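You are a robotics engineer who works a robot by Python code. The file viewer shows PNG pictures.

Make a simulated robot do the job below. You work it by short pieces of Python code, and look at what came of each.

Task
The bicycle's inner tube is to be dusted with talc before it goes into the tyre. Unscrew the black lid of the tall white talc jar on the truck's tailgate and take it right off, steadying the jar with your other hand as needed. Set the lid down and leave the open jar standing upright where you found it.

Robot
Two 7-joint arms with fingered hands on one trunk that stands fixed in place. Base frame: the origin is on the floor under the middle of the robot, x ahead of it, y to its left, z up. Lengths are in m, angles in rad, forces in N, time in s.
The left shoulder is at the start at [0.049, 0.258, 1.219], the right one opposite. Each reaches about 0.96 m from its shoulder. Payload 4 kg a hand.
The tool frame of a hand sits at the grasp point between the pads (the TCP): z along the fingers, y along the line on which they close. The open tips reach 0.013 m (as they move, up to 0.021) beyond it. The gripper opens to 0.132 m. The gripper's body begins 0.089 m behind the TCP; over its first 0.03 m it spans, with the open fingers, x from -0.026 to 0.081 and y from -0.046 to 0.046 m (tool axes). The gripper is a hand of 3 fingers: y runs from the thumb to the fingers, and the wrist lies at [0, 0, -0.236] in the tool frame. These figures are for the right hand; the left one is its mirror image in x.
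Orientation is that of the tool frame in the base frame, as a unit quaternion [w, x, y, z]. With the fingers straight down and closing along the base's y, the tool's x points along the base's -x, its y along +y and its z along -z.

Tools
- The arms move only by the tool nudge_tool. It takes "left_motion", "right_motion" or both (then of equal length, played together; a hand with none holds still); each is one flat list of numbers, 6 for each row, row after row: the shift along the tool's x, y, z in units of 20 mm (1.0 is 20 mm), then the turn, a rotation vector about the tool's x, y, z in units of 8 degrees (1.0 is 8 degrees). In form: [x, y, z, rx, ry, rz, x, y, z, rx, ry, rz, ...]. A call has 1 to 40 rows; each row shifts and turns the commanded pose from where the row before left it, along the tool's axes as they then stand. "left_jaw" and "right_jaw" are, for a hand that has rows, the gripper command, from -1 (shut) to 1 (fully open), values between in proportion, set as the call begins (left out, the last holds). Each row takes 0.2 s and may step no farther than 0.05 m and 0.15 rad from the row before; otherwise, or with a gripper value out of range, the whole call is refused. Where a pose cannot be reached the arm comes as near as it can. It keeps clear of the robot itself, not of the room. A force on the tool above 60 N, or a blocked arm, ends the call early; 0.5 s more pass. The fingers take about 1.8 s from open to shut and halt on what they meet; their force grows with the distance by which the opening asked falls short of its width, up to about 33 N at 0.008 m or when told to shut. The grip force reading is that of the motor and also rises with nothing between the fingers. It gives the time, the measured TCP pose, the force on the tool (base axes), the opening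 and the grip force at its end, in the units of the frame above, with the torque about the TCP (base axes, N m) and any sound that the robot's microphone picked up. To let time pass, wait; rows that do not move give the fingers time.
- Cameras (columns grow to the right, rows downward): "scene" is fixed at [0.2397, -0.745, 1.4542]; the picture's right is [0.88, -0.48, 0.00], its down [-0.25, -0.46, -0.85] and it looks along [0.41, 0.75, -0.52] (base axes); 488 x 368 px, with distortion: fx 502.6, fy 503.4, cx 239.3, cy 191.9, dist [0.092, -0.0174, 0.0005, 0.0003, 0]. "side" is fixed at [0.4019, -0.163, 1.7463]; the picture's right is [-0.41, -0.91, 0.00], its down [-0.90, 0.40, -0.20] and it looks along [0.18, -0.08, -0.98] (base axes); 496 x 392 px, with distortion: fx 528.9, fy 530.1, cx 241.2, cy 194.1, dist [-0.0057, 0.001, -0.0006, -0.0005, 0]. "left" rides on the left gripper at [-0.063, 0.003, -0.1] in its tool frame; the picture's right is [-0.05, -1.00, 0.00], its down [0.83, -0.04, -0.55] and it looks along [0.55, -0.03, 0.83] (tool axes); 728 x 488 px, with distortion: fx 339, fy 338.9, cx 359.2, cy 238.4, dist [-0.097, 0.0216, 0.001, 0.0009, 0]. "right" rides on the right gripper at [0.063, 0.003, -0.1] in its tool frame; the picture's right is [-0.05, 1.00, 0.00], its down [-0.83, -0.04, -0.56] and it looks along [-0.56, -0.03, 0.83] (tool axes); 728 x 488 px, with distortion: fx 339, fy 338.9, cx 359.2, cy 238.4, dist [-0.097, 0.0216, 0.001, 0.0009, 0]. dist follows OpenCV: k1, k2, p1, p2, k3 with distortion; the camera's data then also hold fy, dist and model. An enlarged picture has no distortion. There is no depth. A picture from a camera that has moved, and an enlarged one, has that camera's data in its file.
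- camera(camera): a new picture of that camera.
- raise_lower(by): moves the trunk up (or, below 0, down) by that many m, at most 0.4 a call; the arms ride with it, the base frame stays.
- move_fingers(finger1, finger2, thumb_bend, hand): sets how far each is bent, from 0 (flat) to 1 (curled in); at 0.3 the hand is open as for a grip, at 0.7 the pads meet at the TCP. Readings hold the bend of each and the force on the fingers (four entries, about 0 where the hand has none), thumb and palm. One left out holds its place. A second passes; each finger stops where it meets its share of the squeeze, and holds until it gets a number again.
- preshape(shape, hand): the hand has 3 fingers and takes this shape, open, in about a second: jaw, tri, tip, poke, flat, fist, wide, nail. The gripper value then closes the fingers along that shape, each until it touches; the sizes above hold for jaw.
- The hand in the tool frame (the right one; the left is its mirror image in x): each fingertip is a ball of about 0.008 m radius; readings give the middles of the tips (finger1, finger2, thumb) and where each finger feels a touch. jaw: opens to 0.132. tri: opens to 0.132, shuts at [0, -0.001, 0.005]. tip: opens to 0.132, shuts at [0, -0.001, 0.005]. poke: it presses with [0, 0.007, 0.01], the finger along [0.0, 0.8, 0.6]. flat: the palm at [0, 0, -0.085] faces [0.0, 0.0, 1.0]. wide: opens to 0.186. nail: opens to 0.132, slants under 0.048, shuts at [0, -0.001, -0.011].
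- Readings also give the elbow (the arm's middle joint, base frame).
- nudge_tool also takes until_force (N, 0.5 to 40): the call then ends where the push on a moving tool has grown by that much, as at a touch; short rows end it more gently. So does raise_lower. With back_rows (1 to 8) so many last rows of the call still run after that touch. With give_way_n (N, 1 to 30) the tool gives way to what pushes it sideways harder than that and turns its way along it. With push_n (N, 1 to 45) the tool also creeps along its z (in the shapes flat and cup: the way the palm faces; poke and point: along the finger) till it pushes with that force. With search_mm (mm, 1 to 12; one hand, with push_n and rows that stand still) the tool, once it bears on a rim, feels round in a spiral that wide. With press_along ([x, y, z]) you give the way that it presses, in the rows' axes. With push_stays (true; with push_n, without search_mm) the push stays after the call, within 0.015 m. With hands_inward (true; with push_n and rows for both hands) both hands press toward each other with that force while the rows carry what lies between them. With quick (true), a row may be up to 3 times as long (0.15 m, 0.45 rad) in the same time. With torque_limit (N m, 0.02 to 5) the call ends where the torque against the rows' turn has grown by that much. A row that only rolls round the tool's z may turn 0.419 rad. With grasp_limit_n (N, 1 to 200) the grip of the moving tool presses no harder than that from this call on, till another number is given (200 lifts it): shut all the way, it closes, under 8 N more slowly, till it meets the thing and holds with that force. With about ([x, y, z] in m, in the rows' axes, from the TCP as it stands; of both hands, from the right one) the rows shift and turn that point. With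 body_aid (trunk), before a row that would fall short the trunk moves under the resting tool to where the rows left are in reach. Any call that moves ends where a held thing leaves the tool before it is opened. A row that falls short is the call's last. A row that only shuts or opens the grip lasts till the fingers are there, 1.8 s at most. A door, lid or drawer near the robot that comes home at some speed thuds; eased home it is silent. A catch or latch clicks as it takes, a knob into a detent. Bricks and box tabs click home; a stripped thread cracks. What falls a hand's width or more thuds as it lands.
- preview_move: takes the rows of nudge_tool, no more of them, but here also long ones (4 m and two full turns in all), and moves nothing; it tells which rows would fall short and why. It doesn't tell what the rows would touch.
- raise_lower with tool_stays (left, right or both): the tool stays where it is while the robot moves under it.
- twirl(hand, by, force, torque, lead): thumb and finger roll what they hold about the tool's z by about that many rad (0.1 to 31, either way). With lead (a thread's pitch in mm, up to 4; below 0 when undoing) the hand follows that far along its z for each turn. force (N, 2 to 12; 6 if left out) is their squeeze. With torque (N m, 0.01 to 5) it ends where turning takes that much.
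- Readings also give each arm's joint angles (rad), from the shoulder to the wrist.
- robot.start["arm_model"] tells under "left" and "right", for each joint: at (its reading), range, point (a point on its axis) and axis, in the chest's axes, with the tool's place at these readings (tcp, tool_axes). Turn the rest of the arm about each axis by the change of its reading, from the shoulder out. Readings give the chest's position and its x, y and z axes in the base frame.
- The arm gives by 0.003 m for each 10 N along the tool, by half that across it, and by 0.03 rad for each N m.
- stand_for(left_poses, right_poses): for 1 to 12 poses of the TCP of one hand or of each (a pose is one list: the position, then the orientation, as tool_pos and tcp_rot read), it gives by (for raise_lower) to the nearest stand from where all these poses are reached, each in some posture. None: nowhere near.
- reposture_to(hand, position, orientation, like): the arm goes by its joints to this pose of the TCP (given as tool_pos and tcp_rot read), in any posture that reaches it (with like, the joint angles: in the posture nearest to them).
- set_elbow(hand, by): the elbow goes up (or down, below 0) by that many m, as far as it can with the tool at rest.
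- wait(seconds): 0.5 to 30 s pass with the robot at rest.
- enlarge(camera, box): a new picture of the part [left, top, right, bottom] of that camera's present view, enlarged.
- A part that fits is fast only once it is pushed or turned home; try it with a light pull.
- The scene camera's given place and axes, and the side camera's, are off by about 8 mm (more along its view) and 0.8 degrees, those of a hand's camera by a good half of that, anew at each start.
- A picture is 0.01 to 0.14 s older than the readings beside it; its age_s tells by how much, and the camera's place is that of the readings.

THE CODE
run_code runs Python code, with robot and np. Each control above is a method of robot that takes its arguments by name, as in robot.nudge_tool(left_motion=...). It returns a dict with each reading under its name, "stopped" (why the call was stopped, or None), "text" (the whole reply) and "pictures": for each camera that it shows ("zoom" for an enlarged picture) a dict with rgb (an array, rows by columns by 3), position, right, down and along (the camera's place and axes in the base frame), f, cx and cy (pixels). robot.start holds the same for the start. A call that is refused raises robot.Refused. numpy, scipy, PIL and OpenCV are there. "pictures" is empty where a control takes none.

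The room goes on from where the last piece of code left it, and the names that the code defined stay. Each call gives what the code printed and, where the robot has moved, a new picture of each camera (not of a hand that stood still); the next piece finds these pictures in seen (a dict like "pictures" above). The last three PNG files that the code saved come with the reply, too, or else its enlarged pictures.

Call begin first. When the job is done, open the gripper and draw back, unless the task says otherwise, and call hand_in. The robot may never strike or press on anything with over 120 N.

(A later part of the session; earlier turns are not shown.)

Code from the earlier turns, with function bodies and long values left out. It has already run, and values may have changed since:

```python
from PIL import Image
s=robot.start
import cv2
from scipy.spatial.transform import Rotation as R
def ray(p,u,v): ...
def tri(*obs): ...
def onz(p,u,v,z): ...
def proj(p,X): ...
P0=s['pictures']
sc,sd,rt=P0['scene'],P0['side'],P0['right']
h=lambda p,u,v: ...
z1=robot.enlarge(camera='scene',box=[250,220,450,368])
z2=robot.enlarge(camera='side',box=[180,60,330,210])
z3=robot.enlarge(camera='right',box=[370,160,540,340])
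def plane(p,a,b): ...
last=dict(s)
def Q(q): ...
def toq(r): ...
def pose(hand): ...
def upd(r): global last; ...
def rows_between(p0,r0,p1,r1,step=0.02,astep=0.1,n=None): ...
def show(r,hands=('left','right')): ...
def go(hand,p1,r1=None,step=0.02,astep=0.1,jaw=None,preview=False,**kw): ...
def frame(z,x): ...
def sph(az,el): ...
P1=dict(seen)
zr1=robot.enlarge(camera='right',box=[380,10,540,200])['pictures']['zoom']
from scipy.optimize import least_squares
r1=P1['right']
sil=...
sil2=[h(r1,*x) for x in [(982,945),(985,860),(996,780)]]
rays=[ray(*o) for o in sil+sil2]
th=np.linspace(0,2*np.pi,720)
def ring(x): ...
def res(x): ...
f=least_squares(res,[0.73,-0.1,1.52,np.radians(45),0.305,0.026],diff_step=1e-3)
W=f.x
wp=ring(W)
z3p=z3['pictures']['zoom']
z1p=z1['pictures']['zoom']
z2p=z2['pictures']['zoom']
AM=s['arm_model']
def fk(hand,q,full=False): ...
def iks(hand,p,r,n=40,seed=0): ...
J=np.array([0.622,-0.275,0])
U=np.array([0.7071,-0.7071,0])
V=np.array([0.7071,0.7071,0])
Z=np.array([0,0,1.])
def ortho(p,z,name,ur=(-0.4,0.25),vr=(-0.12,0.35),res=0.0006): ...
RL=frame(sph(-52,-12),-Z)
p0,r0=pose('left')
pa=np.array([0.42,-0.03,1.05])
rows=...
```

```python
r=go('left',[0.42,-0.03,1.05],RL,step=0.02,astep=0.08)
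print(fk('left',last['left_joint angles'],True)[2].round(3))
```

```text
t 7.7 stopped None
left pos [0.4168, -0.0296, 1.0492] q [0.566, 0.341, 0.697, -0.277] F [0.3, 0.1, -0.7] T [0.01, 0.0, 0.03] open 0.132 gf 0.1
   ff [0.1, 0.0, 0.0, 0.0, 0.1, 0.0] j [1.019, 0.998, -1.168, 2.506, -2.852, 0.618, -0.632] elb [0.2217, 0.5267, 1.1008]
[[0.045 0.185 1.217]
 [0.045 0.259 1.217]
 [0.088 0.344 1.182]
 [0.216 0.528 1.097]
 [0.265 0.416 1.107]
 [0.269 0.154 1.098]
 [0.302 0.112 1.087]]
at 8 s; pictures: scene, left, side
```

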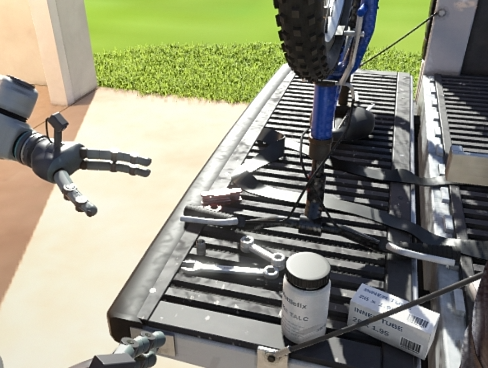

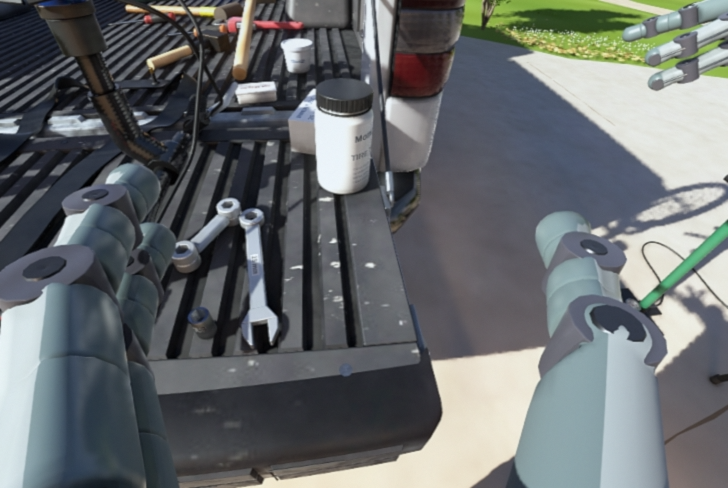

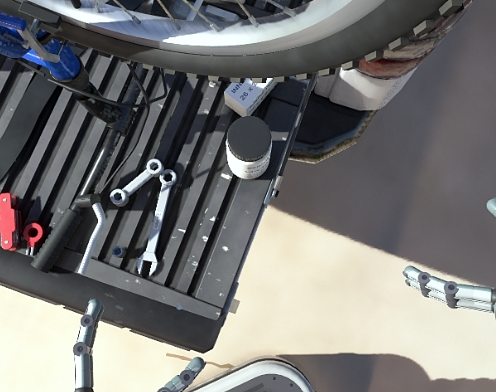

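```python
P2=dict(seen)
zl2=robot.enlarge(camera='left',box=[250,65,450,215])['pictures']['zoom']
Image.fromarray(zl2['rgb']).save('zl2.png')
A=sph(-52,0)
r=go('left',J-0.16*A+0.96*Z,RL,step=0.015)
print(fk('left',last['left_joint angles'],True)[2].round(3))
```

```text
t 10.7 stopped None
left pos [0.524, -0.1478, 0.9607] q [0.566, 0.341, 0.698, -0.276] F [0.9, 0.1, -0.1] T [0.02, -0.01, -0.05] open 0.132 gf 0.0
   ff [0.0, 0.0, 0.0, 0.0, 0.1, 0.1] j [0.649, 0.429, -0.941, 1.897, -2.705, 0.485, -1.312] elb [0.2267, 0.3774, 0.9532]
[[ 0.047  0.185  1.218]
 [ 0.047  0.259  1.218]
 [ 0.094  0.301  1.139]
 [ 0.226  0.377  0.953]
 [ 0.305  0.283  0.961]
 [ 0.379  0.037  1.01 ]
 [ 0.412 -0.005  0.999]]
at 11 s; pictures: scene, left, side, zl2.png
```

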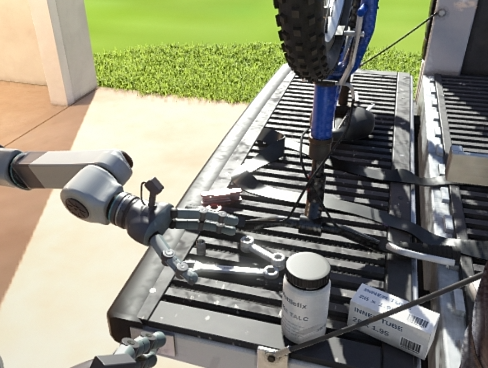

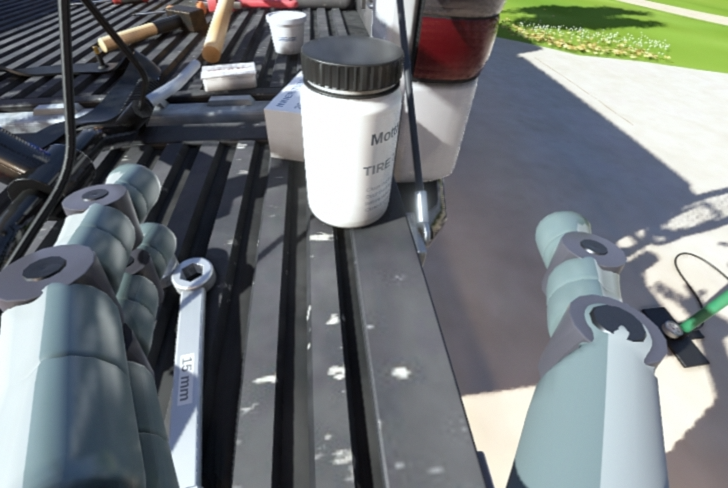

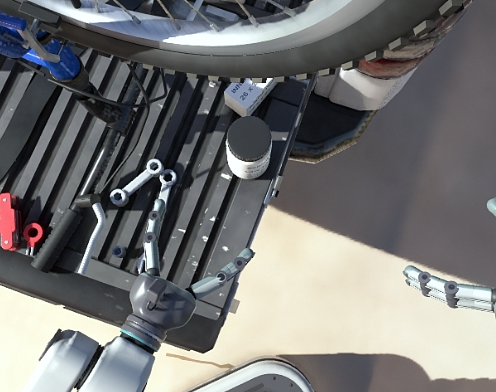

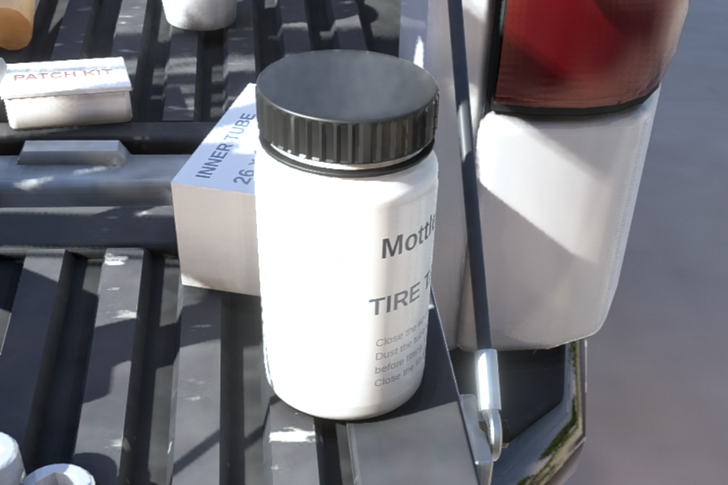

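```python
P3=dict(seen)
zl3=robot.enlarge(camera='left',box=[200,25,500,245])['pictures']['zoom']
print('lid',tri((z3p,374,349),(zr1,314,429),(zl2,347,87)))
print('spot L',tri((P2['left'],372,266),(P3['left'],400,373)), 'spot RL',tri((P3['left'],400,373),h(rt,1041,290)), 'RR',tri(h(r1,1157,57),h(rt,1041,290)))
def circ(c,r,z,n=72):
    t=np.linspace(0,2*np.pi,n);return np.c_[c[0]+r*np.cos(t),c[1]+r*np.sin(t),np.full(n,z)]
def draw(p,curves,name,k=1):
    im=np.ascontiguousarray(cv2.resize(p['rgb'],None,fx=k,fy=k,interpolation=cv2.INTER_CUBIC))
    for cu in curves:
        for u,v in proj(p,cu): cv2.circle(im,(int(round((u+.5)*k-.5)),int(round((v+.5)*k-.5))),1,(255,0,0),-1)
    Image.fromarray(im).save(name)
c=[0.6235,-0.2753]
cur=[circ(c,0.034,0.9776),circ(c,0.034,0.962),circ(c,0.036,0.845)]
draw(zl2,cur,'a.png');draw(zl3,cur,'b.png');draw(zr1,cur,'c.png')
```

```text
lid (array([ 0.6283, -0.2724,  0.9728]), [0.0009, 0.0038, 0.0036])
spot L (array([ 0.4979, -0.1694,  0.8344]), [0.0014, 0.0014]) spot RL (array([ 0.5026, -0.171 ,  0.8304]), [0.0034, 0.0034]) RR (array([ 0.4998, -0.1793,  0.8475]), [0.0004, 0.0004])
at 11 s; pictures: a.png, b.png, c.png
```

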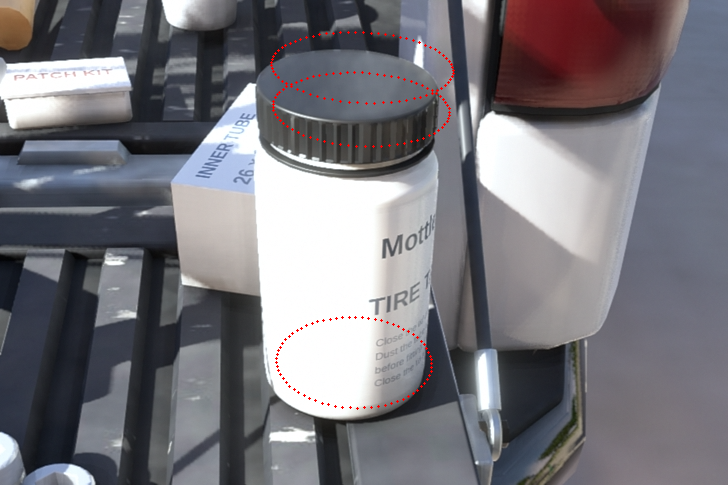

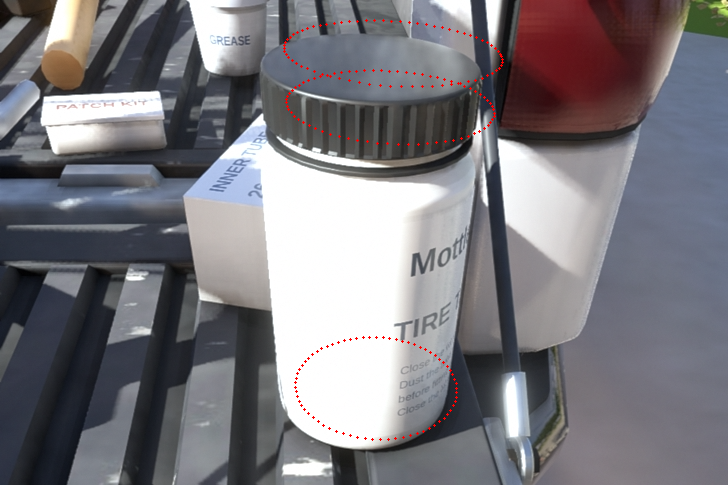

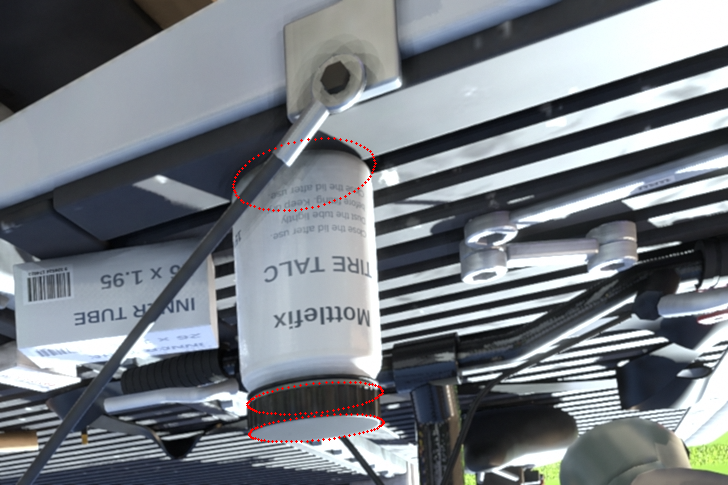

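```python
def tips(hand):
    p,r=pose(hand);return p+r.apply(np.array(last[hand+'_fingertips']))
def ball(p,X,rad):
    d=X-p['position'];d/=np.linalg.norm(d);a=np.cross(d,[0.3,0.5,1]);a/=np.linalg.norm(a);b=np.cross(d,a);t=np.linspace(0,2*np.pi,40)
    return X+rad*(np.cos(t)[:,None]*a+np.sin(t)[:,None]*b)
pl=robot.camera(camera='left')['pictures']['left'];pr=robot.camera(camera='right')['pictures']['right']
draw(pl,[ball(pl,X,0.008) for X in tips('left')],'a.png',2)
draw(pr,[ball(pr,X,0.008) for X in tips('right')],'b.png',2)
print(proj(pl,tips('left')),proj(pr,tips('right')))
ps=robot.camera(camera='side')['pictures']['side']
draw(ps,[ball(ps,X,0.008) for X in np.r_[tips('left'),tips('right')]],'c.png',3)
```

```text
[[149.14311817 182.78527248]
 [165.84777875 236.99264762]
 [556.40210571 229.63075223]] [[566.44660856 178.97935917]
 [549.91826287 235.76755313]
 [162.87917434 224.95441902]]
at 11 s; pictures: a.png, b.png, c.png
```

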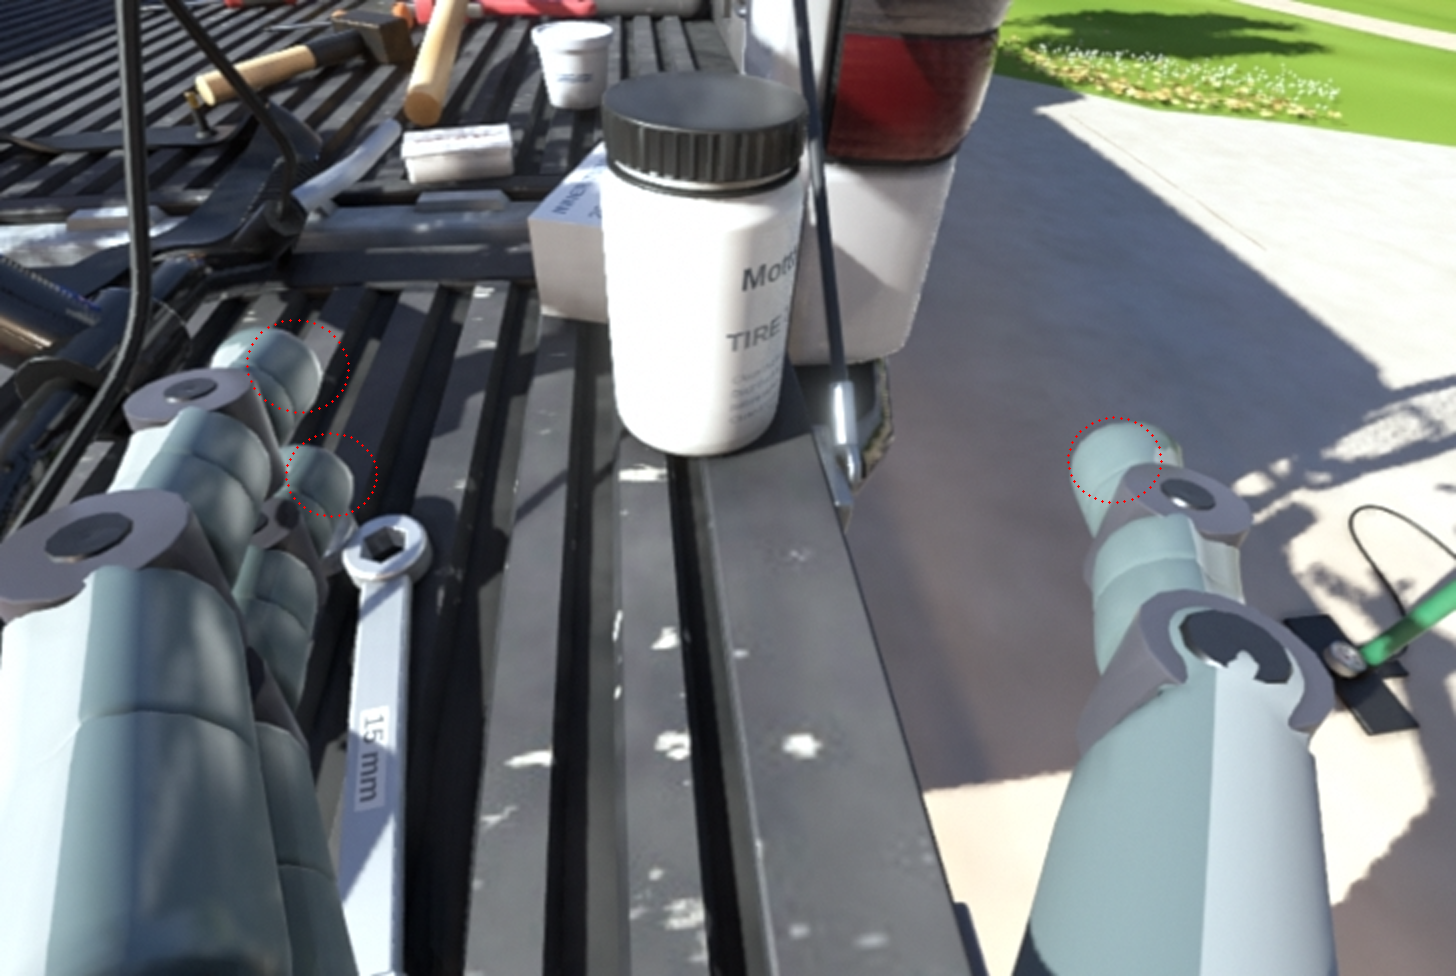

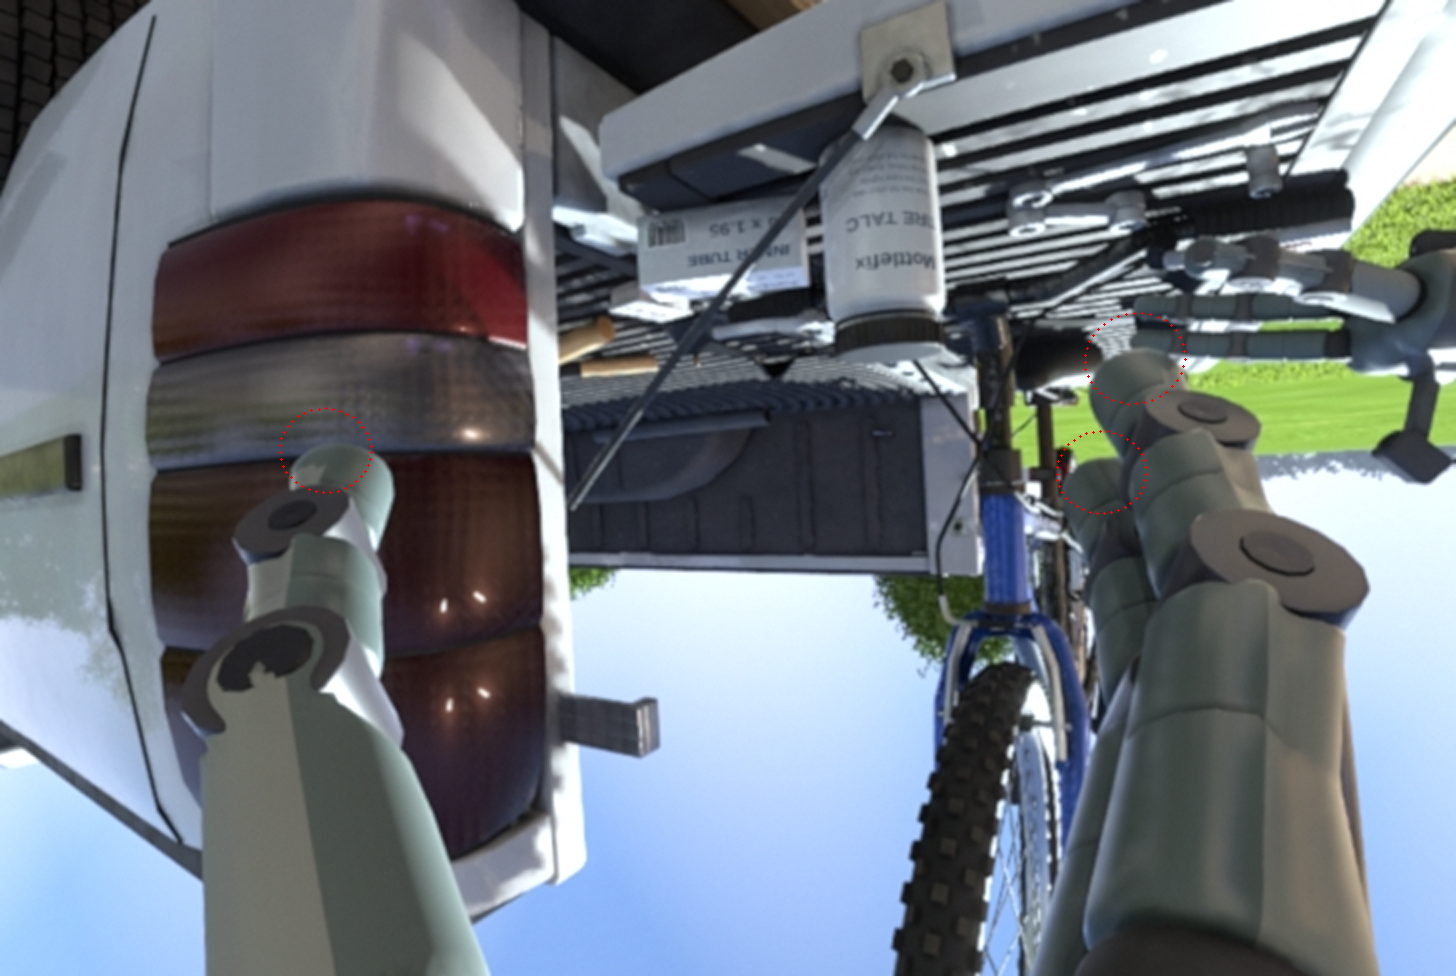

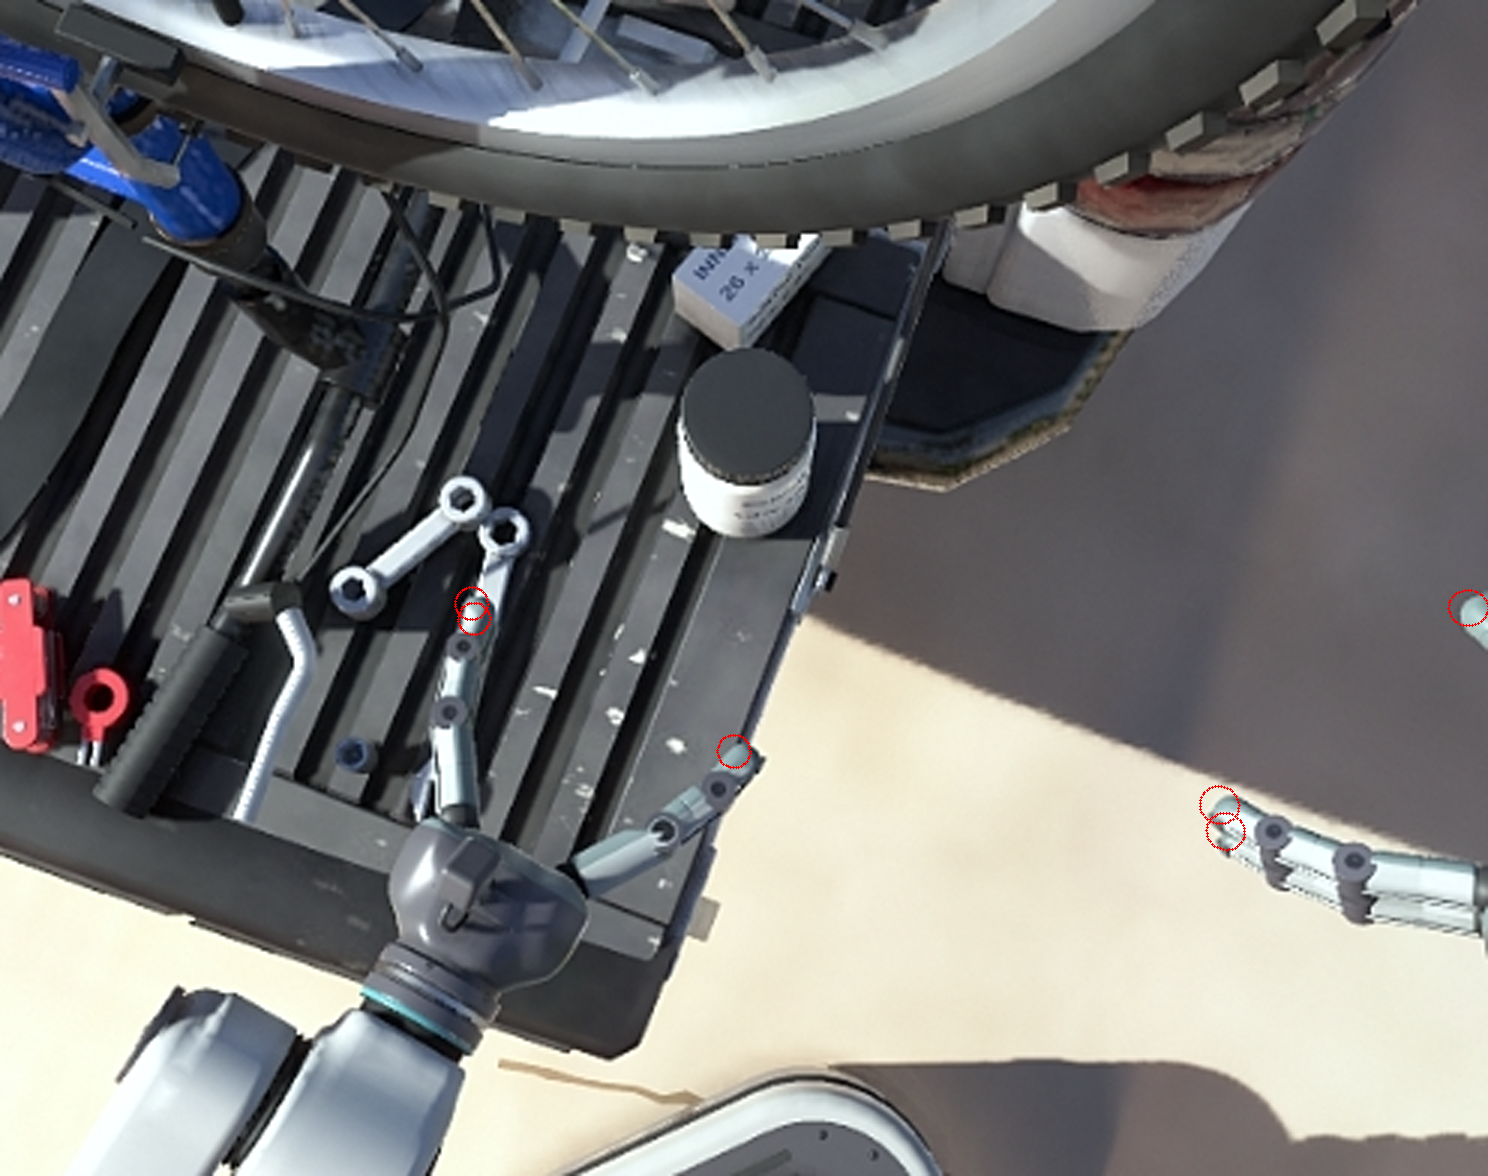

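```python
def corr(p,d):
    q=dict(p);B=np.stack([p['right'],p['down'],p['along']],1)
    q['position']=p['position']+B@d[:3];B2=B@R.from_rotvec(d[3:]).as_matrix()
    q['right'],q['down'],q['along']=B2.T;return q
L2,L3=P2['left'],P3['left']
def o(cam,p,u,v,k=1): return (cam,p,(u+.5)/k-.5,(v+.5)/k-.5)
pts={'lid':[o('right',z3p,374,349),o('right',zr1,314,429),o('left',zl2,347,87),o('left',zl3,369,65),o('side',z2p,233,199),o('scene',z1p,144,117)],
'A':[o('left',L2,372,266),o('left',L3,800,745,2),o('right',rt,1041,290,2),o('right',r1,1157,57,2),o('side',sd,676,745,3),o('scene',sc,414,636,2)],
'B':[o('right',rt,1226,198,2),o('side',sd,358,613,2),o('scene',sc,305,581,2),o('left',L2,346,369)],
'bolt':[o('right',z3p,282,66),o('right',zr1,335,76),o('side',z2p,301,345),o('scene',z1p,51,344)],
'ring2':[o('left',L3,385,546,2),o('left',L2,252,215),o('side',sd,505,529,3),o('scene',z1p,52,129),o('right',zr1,491,235)],
'ring1':[o('left',L2,228,206),o('side',sd,463,497,3),o('scene',z1p,69,98),o('right',zr1,484,273)],
'ring3':[o('left',L2,185,249),o('side',sd,354,590,3),o('scene',sc,494,481,2),o('right',zr1,612,265)],
'box':[o('left',zl2,172,182),o('left',zl3,184,193),o('side',z2p,168,83),o('scene',z1p,275,160),o('right',z3p,309,404)]}
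tl,tr=tips('left'),tips('right')
fixed=[(tl[0],o('left',pl,268,375,2),.0012),(tl[1],o('left',pl,308,486,2),.0012),(tl[2],o('left',pl,1124,464,2),.0012),(tr[0],o('right',pr,1138,392,2),.0012),(tr[1],o('right',pr,1106,500,2),.0012),(tr[2],o('right',pr,342,488,2),.0012),(tl[2],o('side',ps,738,756,3),.002),(tr[0],o('side',ps,1225,810,3),.002)]
cams=['left','right','side','scene'];names=list(pts)
def rr_(X,ob,D,sg):
    oo,r=ray(corr(ob[1],D[ob[0]]),ob[2],ob[3]);d=X-oo;return (d-r*(d@r))/sg
def bres(x):
    D={c:x[6*i:6*i+6] for i,c in enumerate(cams)};out=[]
    for c in cams:
        k=0.6 if c in('left','right') else 1
        out+=list(D[c][:3]/(0.007*k))+list(D[c][3:]/(0.011*k))
    for i,n in enumerate(names):
        for ob in pts[n]:out+=list(rr_(x[24+3*i:27+3*i],ob,D,0.0012))
    for X,ob,sg in fixed:out+=list(rr_(X,ob,D,sg))
    return np.array(out)
x0=np.r_[np.zeros(24),np.concatenate([tri(*[ob[1:] for ob in pts[n]])[0] for n in names])]
f=least_squares(bres,x0,loss='soft_l1',x_scale=0.01)
D={c:f.x[6*i:6*i+6] for i,c in enumerate(cams)}
for c in cams:print(c,D[c].round(4))
for i,n in enumerate(names):print(n,f.x[24+3*i:27+3*i].round(4),[round(float(np.linalg.norm(rr_(f.x[24+3*i:27+3*i],ob,D,0.001))),1) for ob in pts[n]])
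print([round(float(np.linalg.norm(rr_(X,ob,D,0.001))),1) for X,ob,sg in fixed])
lid=f.x[24:27];zs=f.x[29]
cur=[circ(lid,0.0335,lid[2]),circ(lid,0.0335,lid[2]-0.016),circ(lid,0.035,zs+0.004),circ(lid,0.035,lid[2]-0.03)]
draw(corr(zl3,D['left']),cur,'b.png');draw(corr(zr1,D['right']),cur,'c.png');draw(corr(z1p,D['scene']),cur,'a.png')
```

```text
left [ 0.0035 -0.001   0.0049  0.0047 -0.0063  0.0036]
right [-0.0039 -0.0065 -0.0021 -0.0029  0.013   0.0095]
side [-0.0034  0.0028  0.0019  0.0069 -0.0005  0.0003]
scene [ 0.0019 -0.0029 -0.0003  0.0145  0.0105  0.004 ]
lid [ 0.6248 -0.2712  0.9723] [1.0, 0.3, 0.8, 1.6, 0.9, 0.4]
A [ 0.4989 -0.1714  0.8391] [1.8, 1.3, 0.2, 1.3, 0.3, 0.3]
B [ 0.4421 -0.0622  0.8395] [0.3, 1.0, 0.5, 1.0]
bolt [ 0.5507 -0.2917  0.8334] [0.4, 0.7, 0.3, 0.1]
ring2 [ 0.6519 -0.1306  0.8503] [0.9, 0.9, 0.8, 0.7, 1.3]
ring1 [ 0.6759 -0.1164  0.8618] [0.3, 0.6, 0.3, 0.2]
ring3 [ 0.6505 -0.0417  0.8633] [0.9, 1.7, 0.4, 0.4]
box [ 0.7367 -0.2762  0.896 ] [0.7, 1.2, 0.6, 0.4, 0.3]
[0.3, 0.5, 1.4, 0.5, 0.7, 0.5, 1.6, 12.3]
at 11 s; pictures: b.png, c.png, a.png
```

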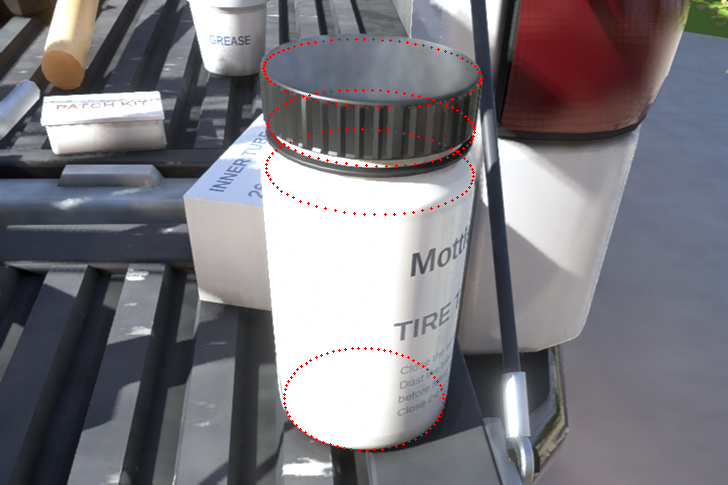

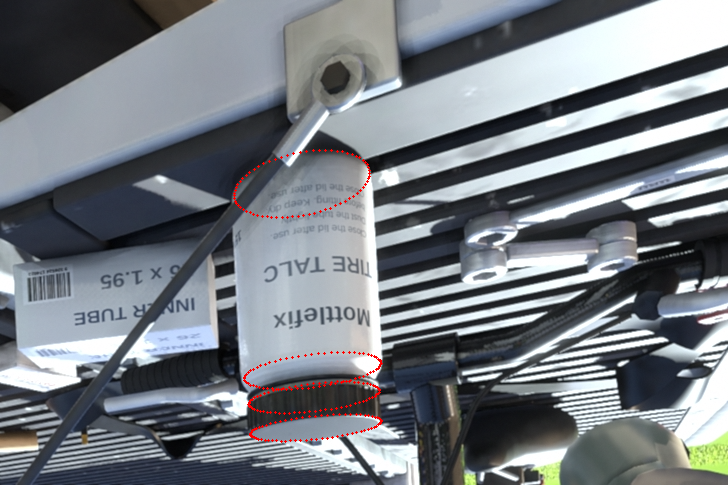

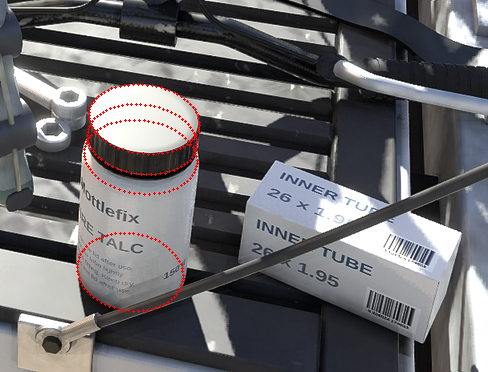

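```python
J0=np.array([0.6248,-0.2712,0]);ZS=0.839;ZL=0.9725
PG=J0+0.008*A+0.902*Z
cb=np.array([0.5507,-0.2917,0.8334]);cd=np.array([0.563,-0.507,0.652]);cd/=np.linalg.norm(cd)
for w in [0.075,0.06,0.045]:
    X=PG+RL.apply([0,-w,0.004]);d=X-cb;print(w,X.round(3),np.linalg.norm(d-cd*(d@cd)))
r=go('left',PG-0.075*A+0.012*Z,RL,step=0.01,jaw=0.62,until_force=6)
print(fk('left',last['left_joint angles'],True)[2].round(3))
```

```text
0.075 [ 0.573 -0.327  0.901] 0.027573801969290483
0.06 [ 0.585 -0.318  0.901] 0.02382181614326089
0.045 [ 0.597 -0.308  0.901] 0.028580654219086298
t 16.0 stopped None
left pos [0.5849, -0.219, 0.9151] q [0.566, 0.341, 0.698, -0.276] F [0.3, -0.3, -0.3] T [-0.03, -0.01, -0.02] open 0.107 gf 0.0
   ff [0.0, 0.0, 0.0, 0.1, 0.0, 0.0] j [0.731, 0.185, -0.99, 1.484, -2.635, 0.326, -1.471] elb [0.2592, 0.2945, 0.9502]
[[ 0.047  0.185  1.219]
 [ 0.047  0.258  1.219]
 [ 0.105  0.277  1.137]
 [ 0.257  0.295  0.952]
 [ 0.343  0.207  0.941]
 [ 0.439 -0.035  0.965]
 [ 0.472 -0.077  0.954]]
at 16 s; pictures: scene, left, side
```

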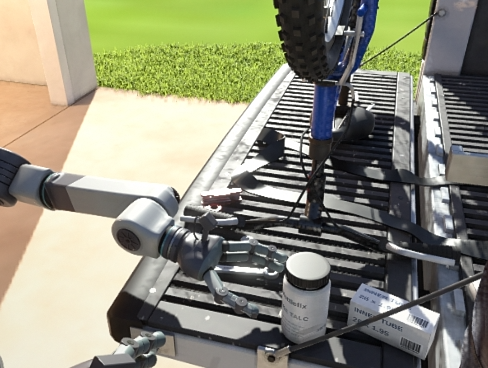

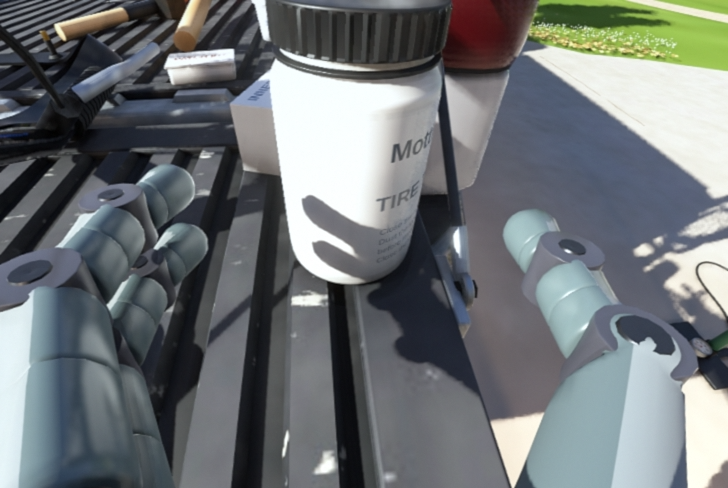

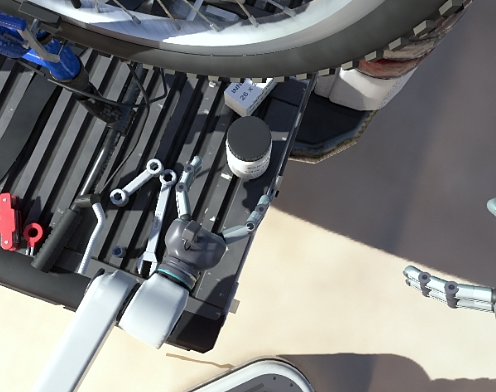

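```python
r=go('left',PG,RL,step=0.008,until_force=4)
print(last['left_fingertips'])
z=robot.enlarge(camera='side',box=[160,90,320,250])
z=robot.enlarge(camera='scene',box=[170,200,390,368])
```

```text
t 19.5 stopped None
left pos [0.6295, -0.2779, 0.8988] q [0.566, 0.341, 0.698, -0.276] F [-0.2, -0.6, 0.8] T [0.0, 0.01, -0.01] open 0.107 gf 0.0
   ff [0.1, 0.0, 0.1, 0.1, 0.1, 0.0] j [0.901, 0.005, -1.098, 1.122, -2.562, 0.185, -1.466] elb [0.2982, 0.2348, 0.989]
[[-0.0119, 0.0621, 0.0048], [0.0122, 0.0619, 0.0049], [-0.0004, -0.0624, 0.005]]
at 19 s; pictures: scene, left, side, 024_zoom.png, 025_zoom.png
```

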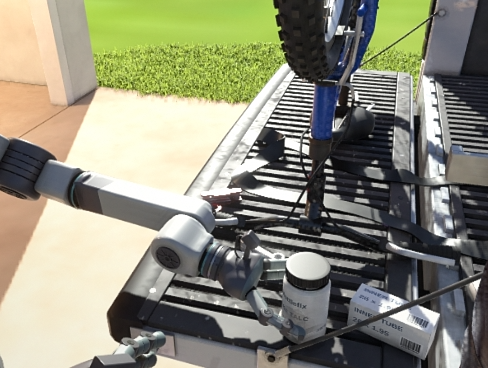

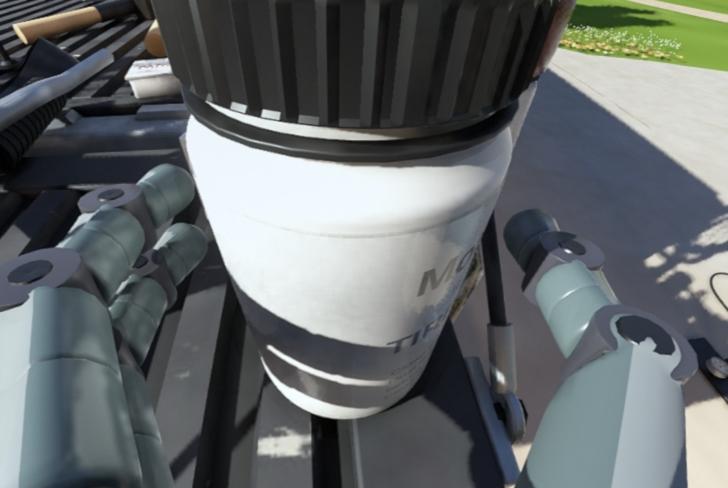

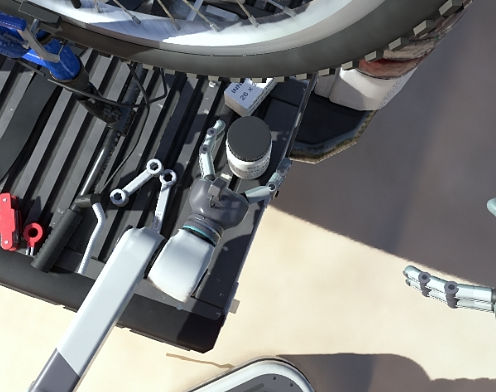

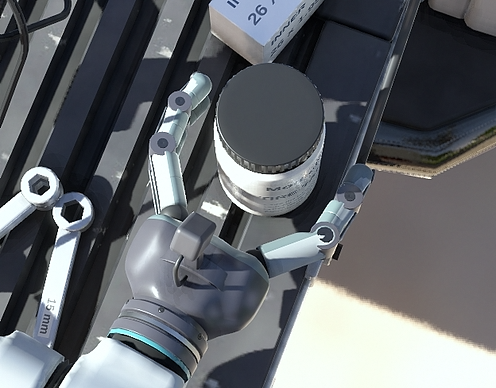

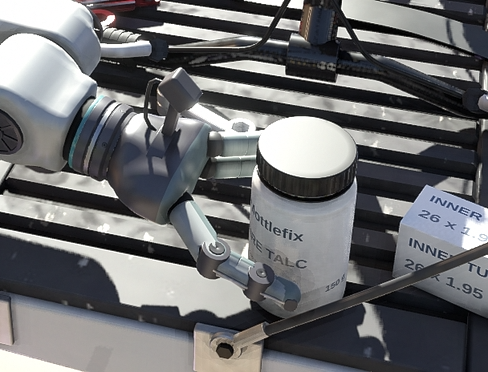

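```python
r=go('left',PG,RL,step=0.004)
r=upd(robot.nudge_tool(left_motion=[0]*6*8,left_jaw=-1,grasp_limit_n=12));print(r['text'])
z=robot.enlarge(camera='side',box=[160,90,320,250])
z=robot.enlarge(camera='scene',box=[170,200,390,368])
```

```text
t 20.1 stopped None
left pos [0.6294, -0.2768, 0.903] q [0.564, 0.341, 0.701, -0.271] F [0.6, 0.5, -0.3] T [0.01, 0.0, 0.01] open 0.1071 gf 0.1
   ff [0.0, 0.0, 0.1, 0.0, 0.0, 0.1] j [0.89, 0.002, -1.075, 1.14, -2.58, 0.218, -1.471] elb [0.2935, 0.2329, 0.9848]
t: 23.8
left_tool_pos: [0.6289, -0.277, 0.9028]
left_tcp_rot: [0.564, 0.341, 0.701, -0.271]
left_ft_force: [-0.3, 0.9, 0.1]
left_mean force: [0.03, -0.19, -0.01]
left_torque: [0.03, 0.05, 0.02]
left_opening: 0.0614
left_gripper_force: 12.1
left_shape: jaw
left_bend: [0.53, 0.52, 0.5]
left_finger forces: [6.0, 6.2, 0.0, 0.0, 11.7, 0.1]
left_fingertips: [[-0.0124, 0.0367, 0.0057], [0.0124, 0.0369, 0.0049], [-0.0001, -0.0418, 0.0046]]
left_touch: [[-0.0109, 0.0317, 0.0044], [0.0117, 0.0316, 0.0044], [0.0003, -0.036, -0.0043]]
left_joint angles: [0.887, 0.002, -1.073, 1.143, -2.581, 0.22, -1.473]
left_elbow: [0.2924, 0.2305, 0.9904]
right_tool_pos: [0.3616, -0.4487, 1.0501]
right_tcp_rot: [0.459, -0.116, 0.879, 0.06]
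right_ft_force: [-0.5, 0.0, -0.5]
right_mean force: [0.1, 0.04, 0.1]
right_torque: [-0.01, 0.01, -0.01]
right_opening: 0.132
right_gripper_force: 0.0
right_shape: jaw
right_bend: [0.3, 0.3, 0.3]
right_finger forces: [0.0, 0.0, 0.1, 0.0, 0.1, 0.1]
right_fingertips: [[0.0116, 0.0742, 0.0048], [-0.0122, 0.074, 0.0043], [0.0005, -0.075, 0.0039]]
right_joint angles: [1.609, 2.48, -1.761, 2.396, -1.112, 0.504, 0.838]
right_elbow: [-0.2006, -0.4881, 1.2322]
left joints allow a turn about the tool's z of: [1.92, -1.396]
trunk travel left (down, up): [-0.25, 0.212]
chest position: [0.0104, -0.0037, 1.2223]
chest axes: [[0.9931, 0.0003, -0.1175], [0.0, 1.0, 0.0022], [0.1175, -0.0022, 0.9931]]
at 24 s; pictures: scene, left, side, 029_zoom.png, 030_zoom.png
```

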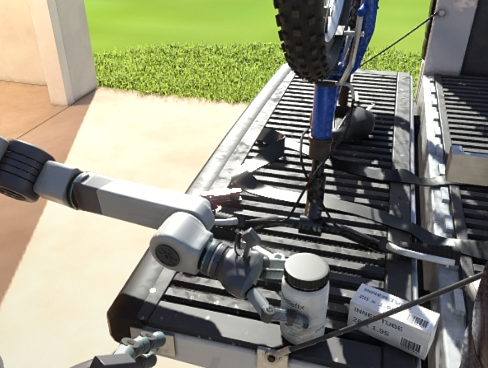

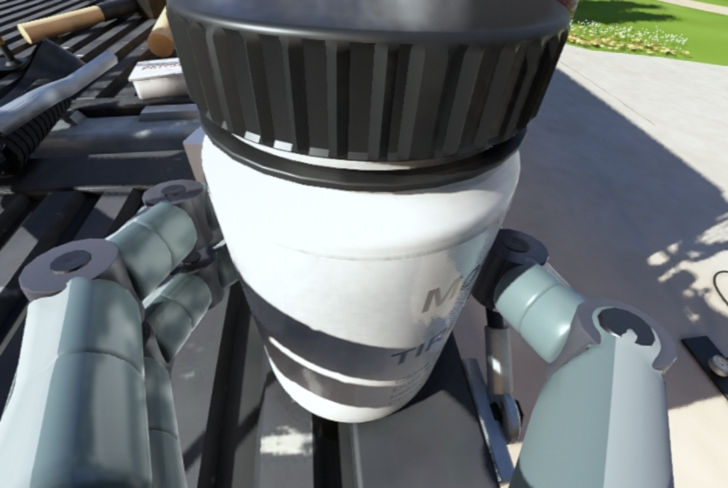

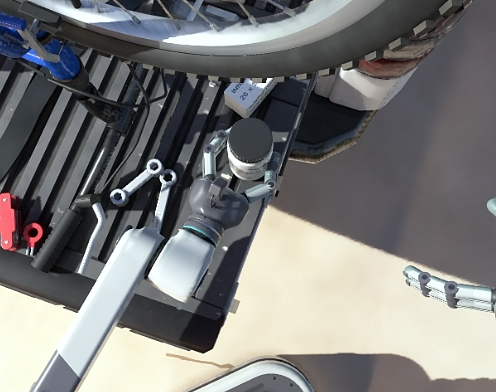

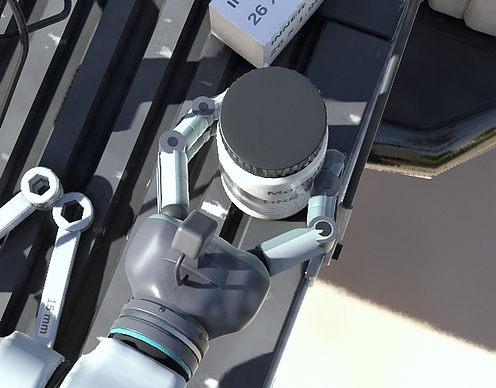

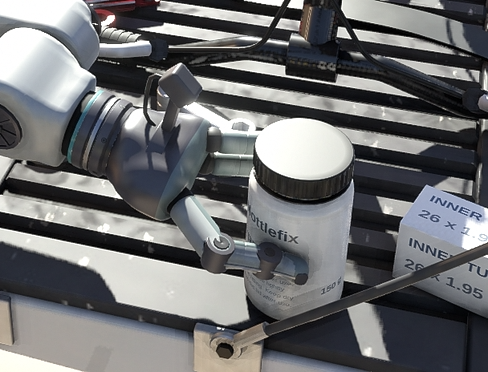

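```python
r=upd(robot.nudge_tool(left_motion=[0]*6*5,left_jaw=-1,grasp_limit_n=28));show(r,['left']);print(r['left_fingertips'],r['left_touch'])
def zoom(cam,box): return corr(robot.enlarge(camera=cam,box=box)['pictures']['zoom'],D[cam])
def jarc(c,zt=ZL): return [circ(c,0.0338,zt),circ(c,0.0338,zt-0.017),circ(c,0.035,zt-0.1295)]
za=zoom('side',[200,100,300,200]);zb=zoom('scene',[240,235,390,355]);zc=zoom('right',[380,30,540,200])
c=J0+np.array([-0.003,0.0,0])
draw(za,jarc(c),'a.png');draw(zb,jarc(c),'b.png');draw(zc,jarc(c),'c.png')
```

```text
t 24.9 stopped None
left pos [0.6289, -0.2769, 0.9028] q [0.564, 0.341, 0.701, -0.271] F [-0.5, -0.3, -0.5] T [0.02, 0.01, 0.03] open 0.059 gf 28.0
   ff [15.1, 15.3, 0.1, 0.1, 28.4, 0.0] j [0.887, 0.002, -1.073, 1.143, -2.581, 0.22, -1.473] elb [0.2924, 0.2305, 0.9904]
[[-0.0125, 0.036, 0.0048], [0.0124, 0.0369, 0.0049], [-0.0005, -0.0395, 0.0035]] [[-0.0108, 0.0312, 0.0043], [0.0122, 0.0328, 0.0042], [-0.0005, -0.0372, -0.0063]]
at 25 s; pictures: scene, side, a.png, b.png, c.png
```

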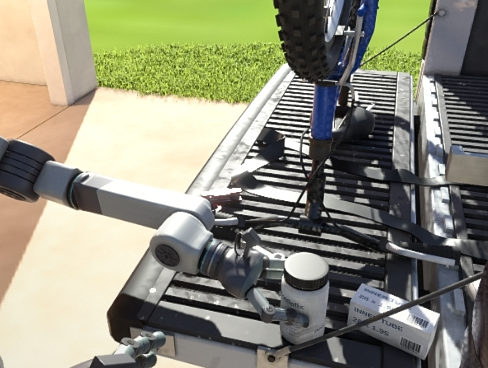

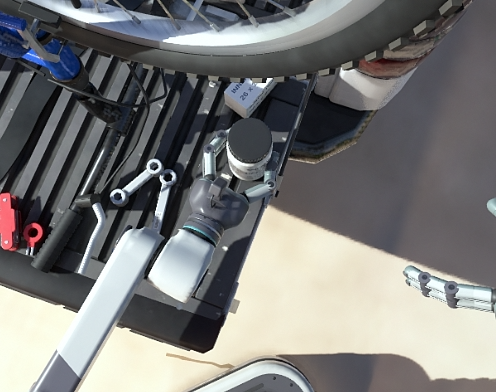

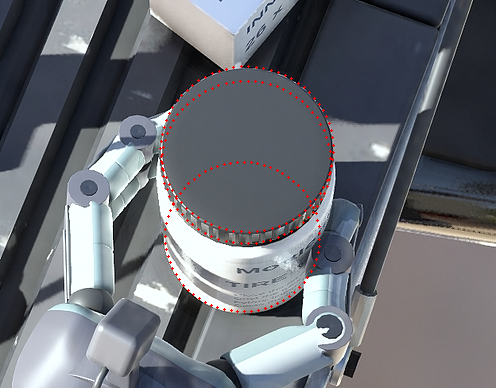

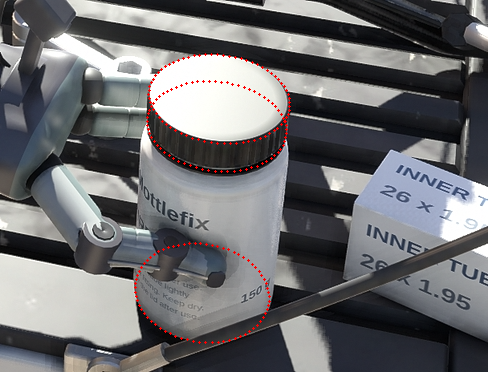

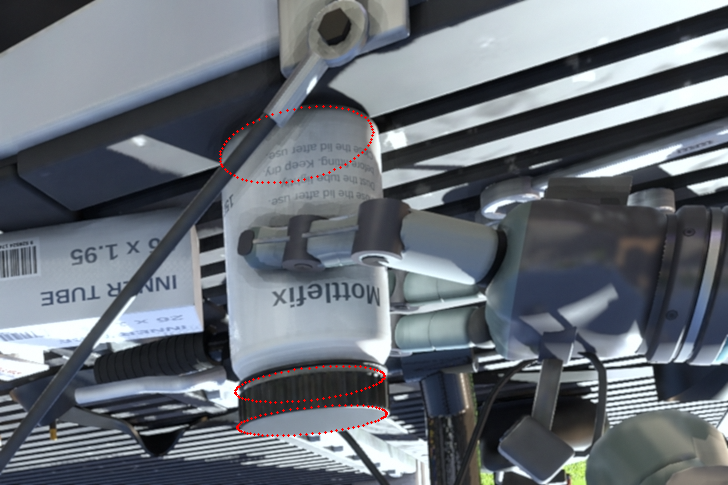

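```python
PH,RH=pose('left');JH=J0+np.array([-0.003,0,0])
jar_in_tool=RH.inv().apply(JH+ZL*Z-PH);print(jar_in_tool)
r=go('left',PH+0.013*Z,RH,step=0.004)
r=upd(robot.wait(seconds=0.6));print(r['left_mean force'] if 'left_mean force' in r else r['text'])
r=go('left',PH+0.013*Z-0.205*U,RH,step=0.01)
```

```text
[-0.06613854 -0.00170537 -0.02374395]
t 26.0 stopped None
left pos [0.6283, -0.2777, 0.916] q [0.564, 0.342, 0.701, -0.272] F [-0.8, -0.3, -1.7] T [0.0, 0.02, -0.04] open 0.0589 gf 28.0
   ff [15.1, 15.6, 0.0, 0.0, 28.1, 0.1] j [0.885, 0.005, -1.051, 1.178, -2.59, 0.257, -1.473] elb [0.2957, 0.233, 0.9848]
[0.41, -0.3, -2.2]
t 31.2 stopped None
left pos [0.4806, -0.1304, 0.9168] q [0.564, 0.341, 0.702, -0.271] F [-0.2, 0.2, -1.6] T [0.0, -0.01, -0.04] open 0.0589 gf 28.0
   ff [15.1, 15.6, 0.0, 0.1, 28.1, 0.0] j [0.344, 0.398, -0.794, 1.941, -2.644, 0.44, -1.62] elb [0.1439, 0.3676, 0.9102]
at 31 s; pictures: scene, left, side
```

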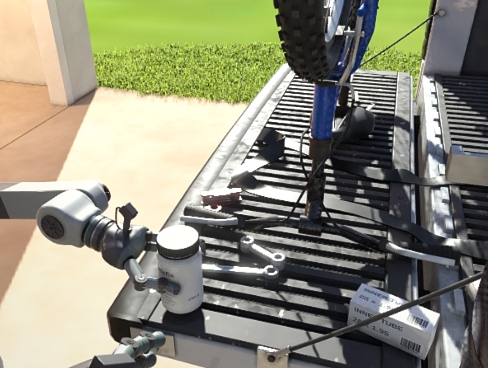

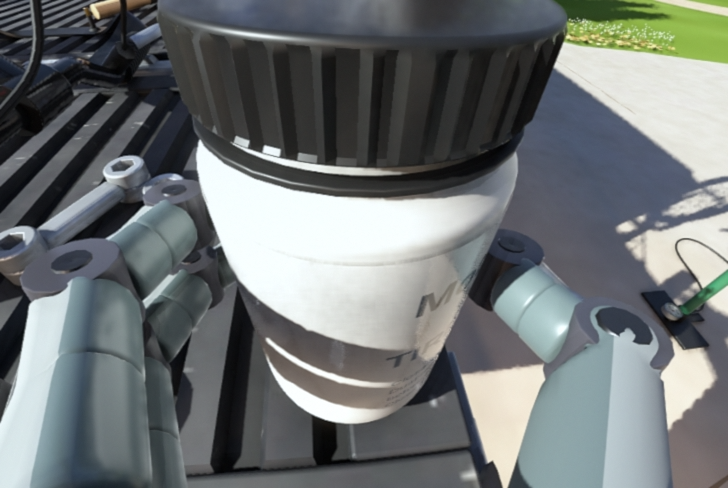

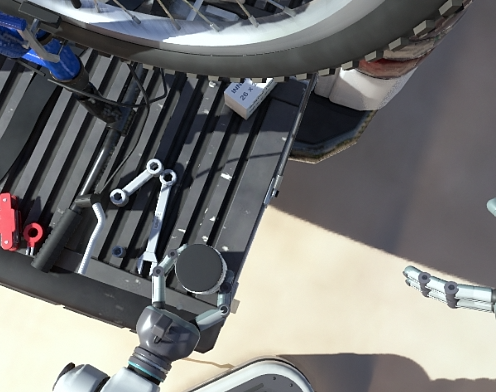

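```python
p,_=pose('left')
r=go('left',p-0.017*Z,RH,step=0.0015,until_force=2.5)
r=upd(robot.wait(seconds=0.6));print(r['left_mean force'],r['left_tool_pos'])
def jartop():
    p,r=pose('left');return p+r.apply(jar_in_tool)
JT=jartop();print('jar top',JT)
def Rdown(az): return frame(-Z,sph(az,0))   # az = direction of tool x (camera side)
for az in [-52,128]:
  for q in iks('right',JT-0.008*Z,Rdown(az),n=16):
    P,Rt,pts=fk('right',q,True)
    print(az,q.round(2),'elb',pts[3].round(3),'j5',pts[4].round(3),'wr',pts[5].round(3))
print(last['right_joint angles'])
```

```text
t 33.9 stopped stopped in row 11 (left hand): the force on the tool changed by as much as was asked; the commanded pose now lies on the row's line, as far along as the tool got
left pos [0.4856, -0.13, 0.9037] q [0.564, 0.341, 0.701, -0.272] F [-0.9, -0.2, -1.6] T [0.02, -0.01, -0.01] open 0.0594 gf 28.0
   ff [14.6, 14.9, 0.1, 0.0, 27.1, 0.0] j [0.33, 0.391, -0.792, 1.901, -2.609, 0.403, -1.676] elb [0.1398, 0.3673, 0.9077]
[0.07, -0.25, -0.64] [0.4856, -0.13, 0.9038]
jar top [ 0.47842884 -0.12418767  0.97348344]
-52 [ 1.8   0.72 -1.75  1.77 -1.51  1.45  0.37] elb [ 0.319 -0.46   1.244] j5 [ 0.406 -0.374  1.232] wr [ 0.478 -0.124  1.202]
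-52 [ 1.79  0.76 -1.72  2.14  1.59 -1.46 -2.43] elb [ 0.312 -0.469  1.241] j5 [ 0.366 -0.359  1.229] wr [ 0.478 -0.124  1.202]
128 [ 1.78  0.73 -1.73  1.77 -1.52  1.46 -2.77] elb [ 0.319 -0.46   1.24 ] j5 [ 0.406 -0.374  1.229] wr [ 0.478 -0.124  1.202]
128 [ 1.77  0.76 -1.71  2.14  1.58 -1.47  0.71] elb [ 0.312 -0.469  1.237] j5 [ 0.366 -0.359  1.226] wr [ 0.478 -0.124  1.202]
128 [-1.    2.52  0.96  1.78 -1.25  1.19 -2.82] elb [ 0.314 -0.434  1.332] j5 [ 0.402 -0.356  1.296] wr [ 0.478 -0.124  1.202]
[1.609, 2.477, -1.761, 2.393, -1.112, 0.503, 0.838]
at 35 s; pictures: scene, left, side
```

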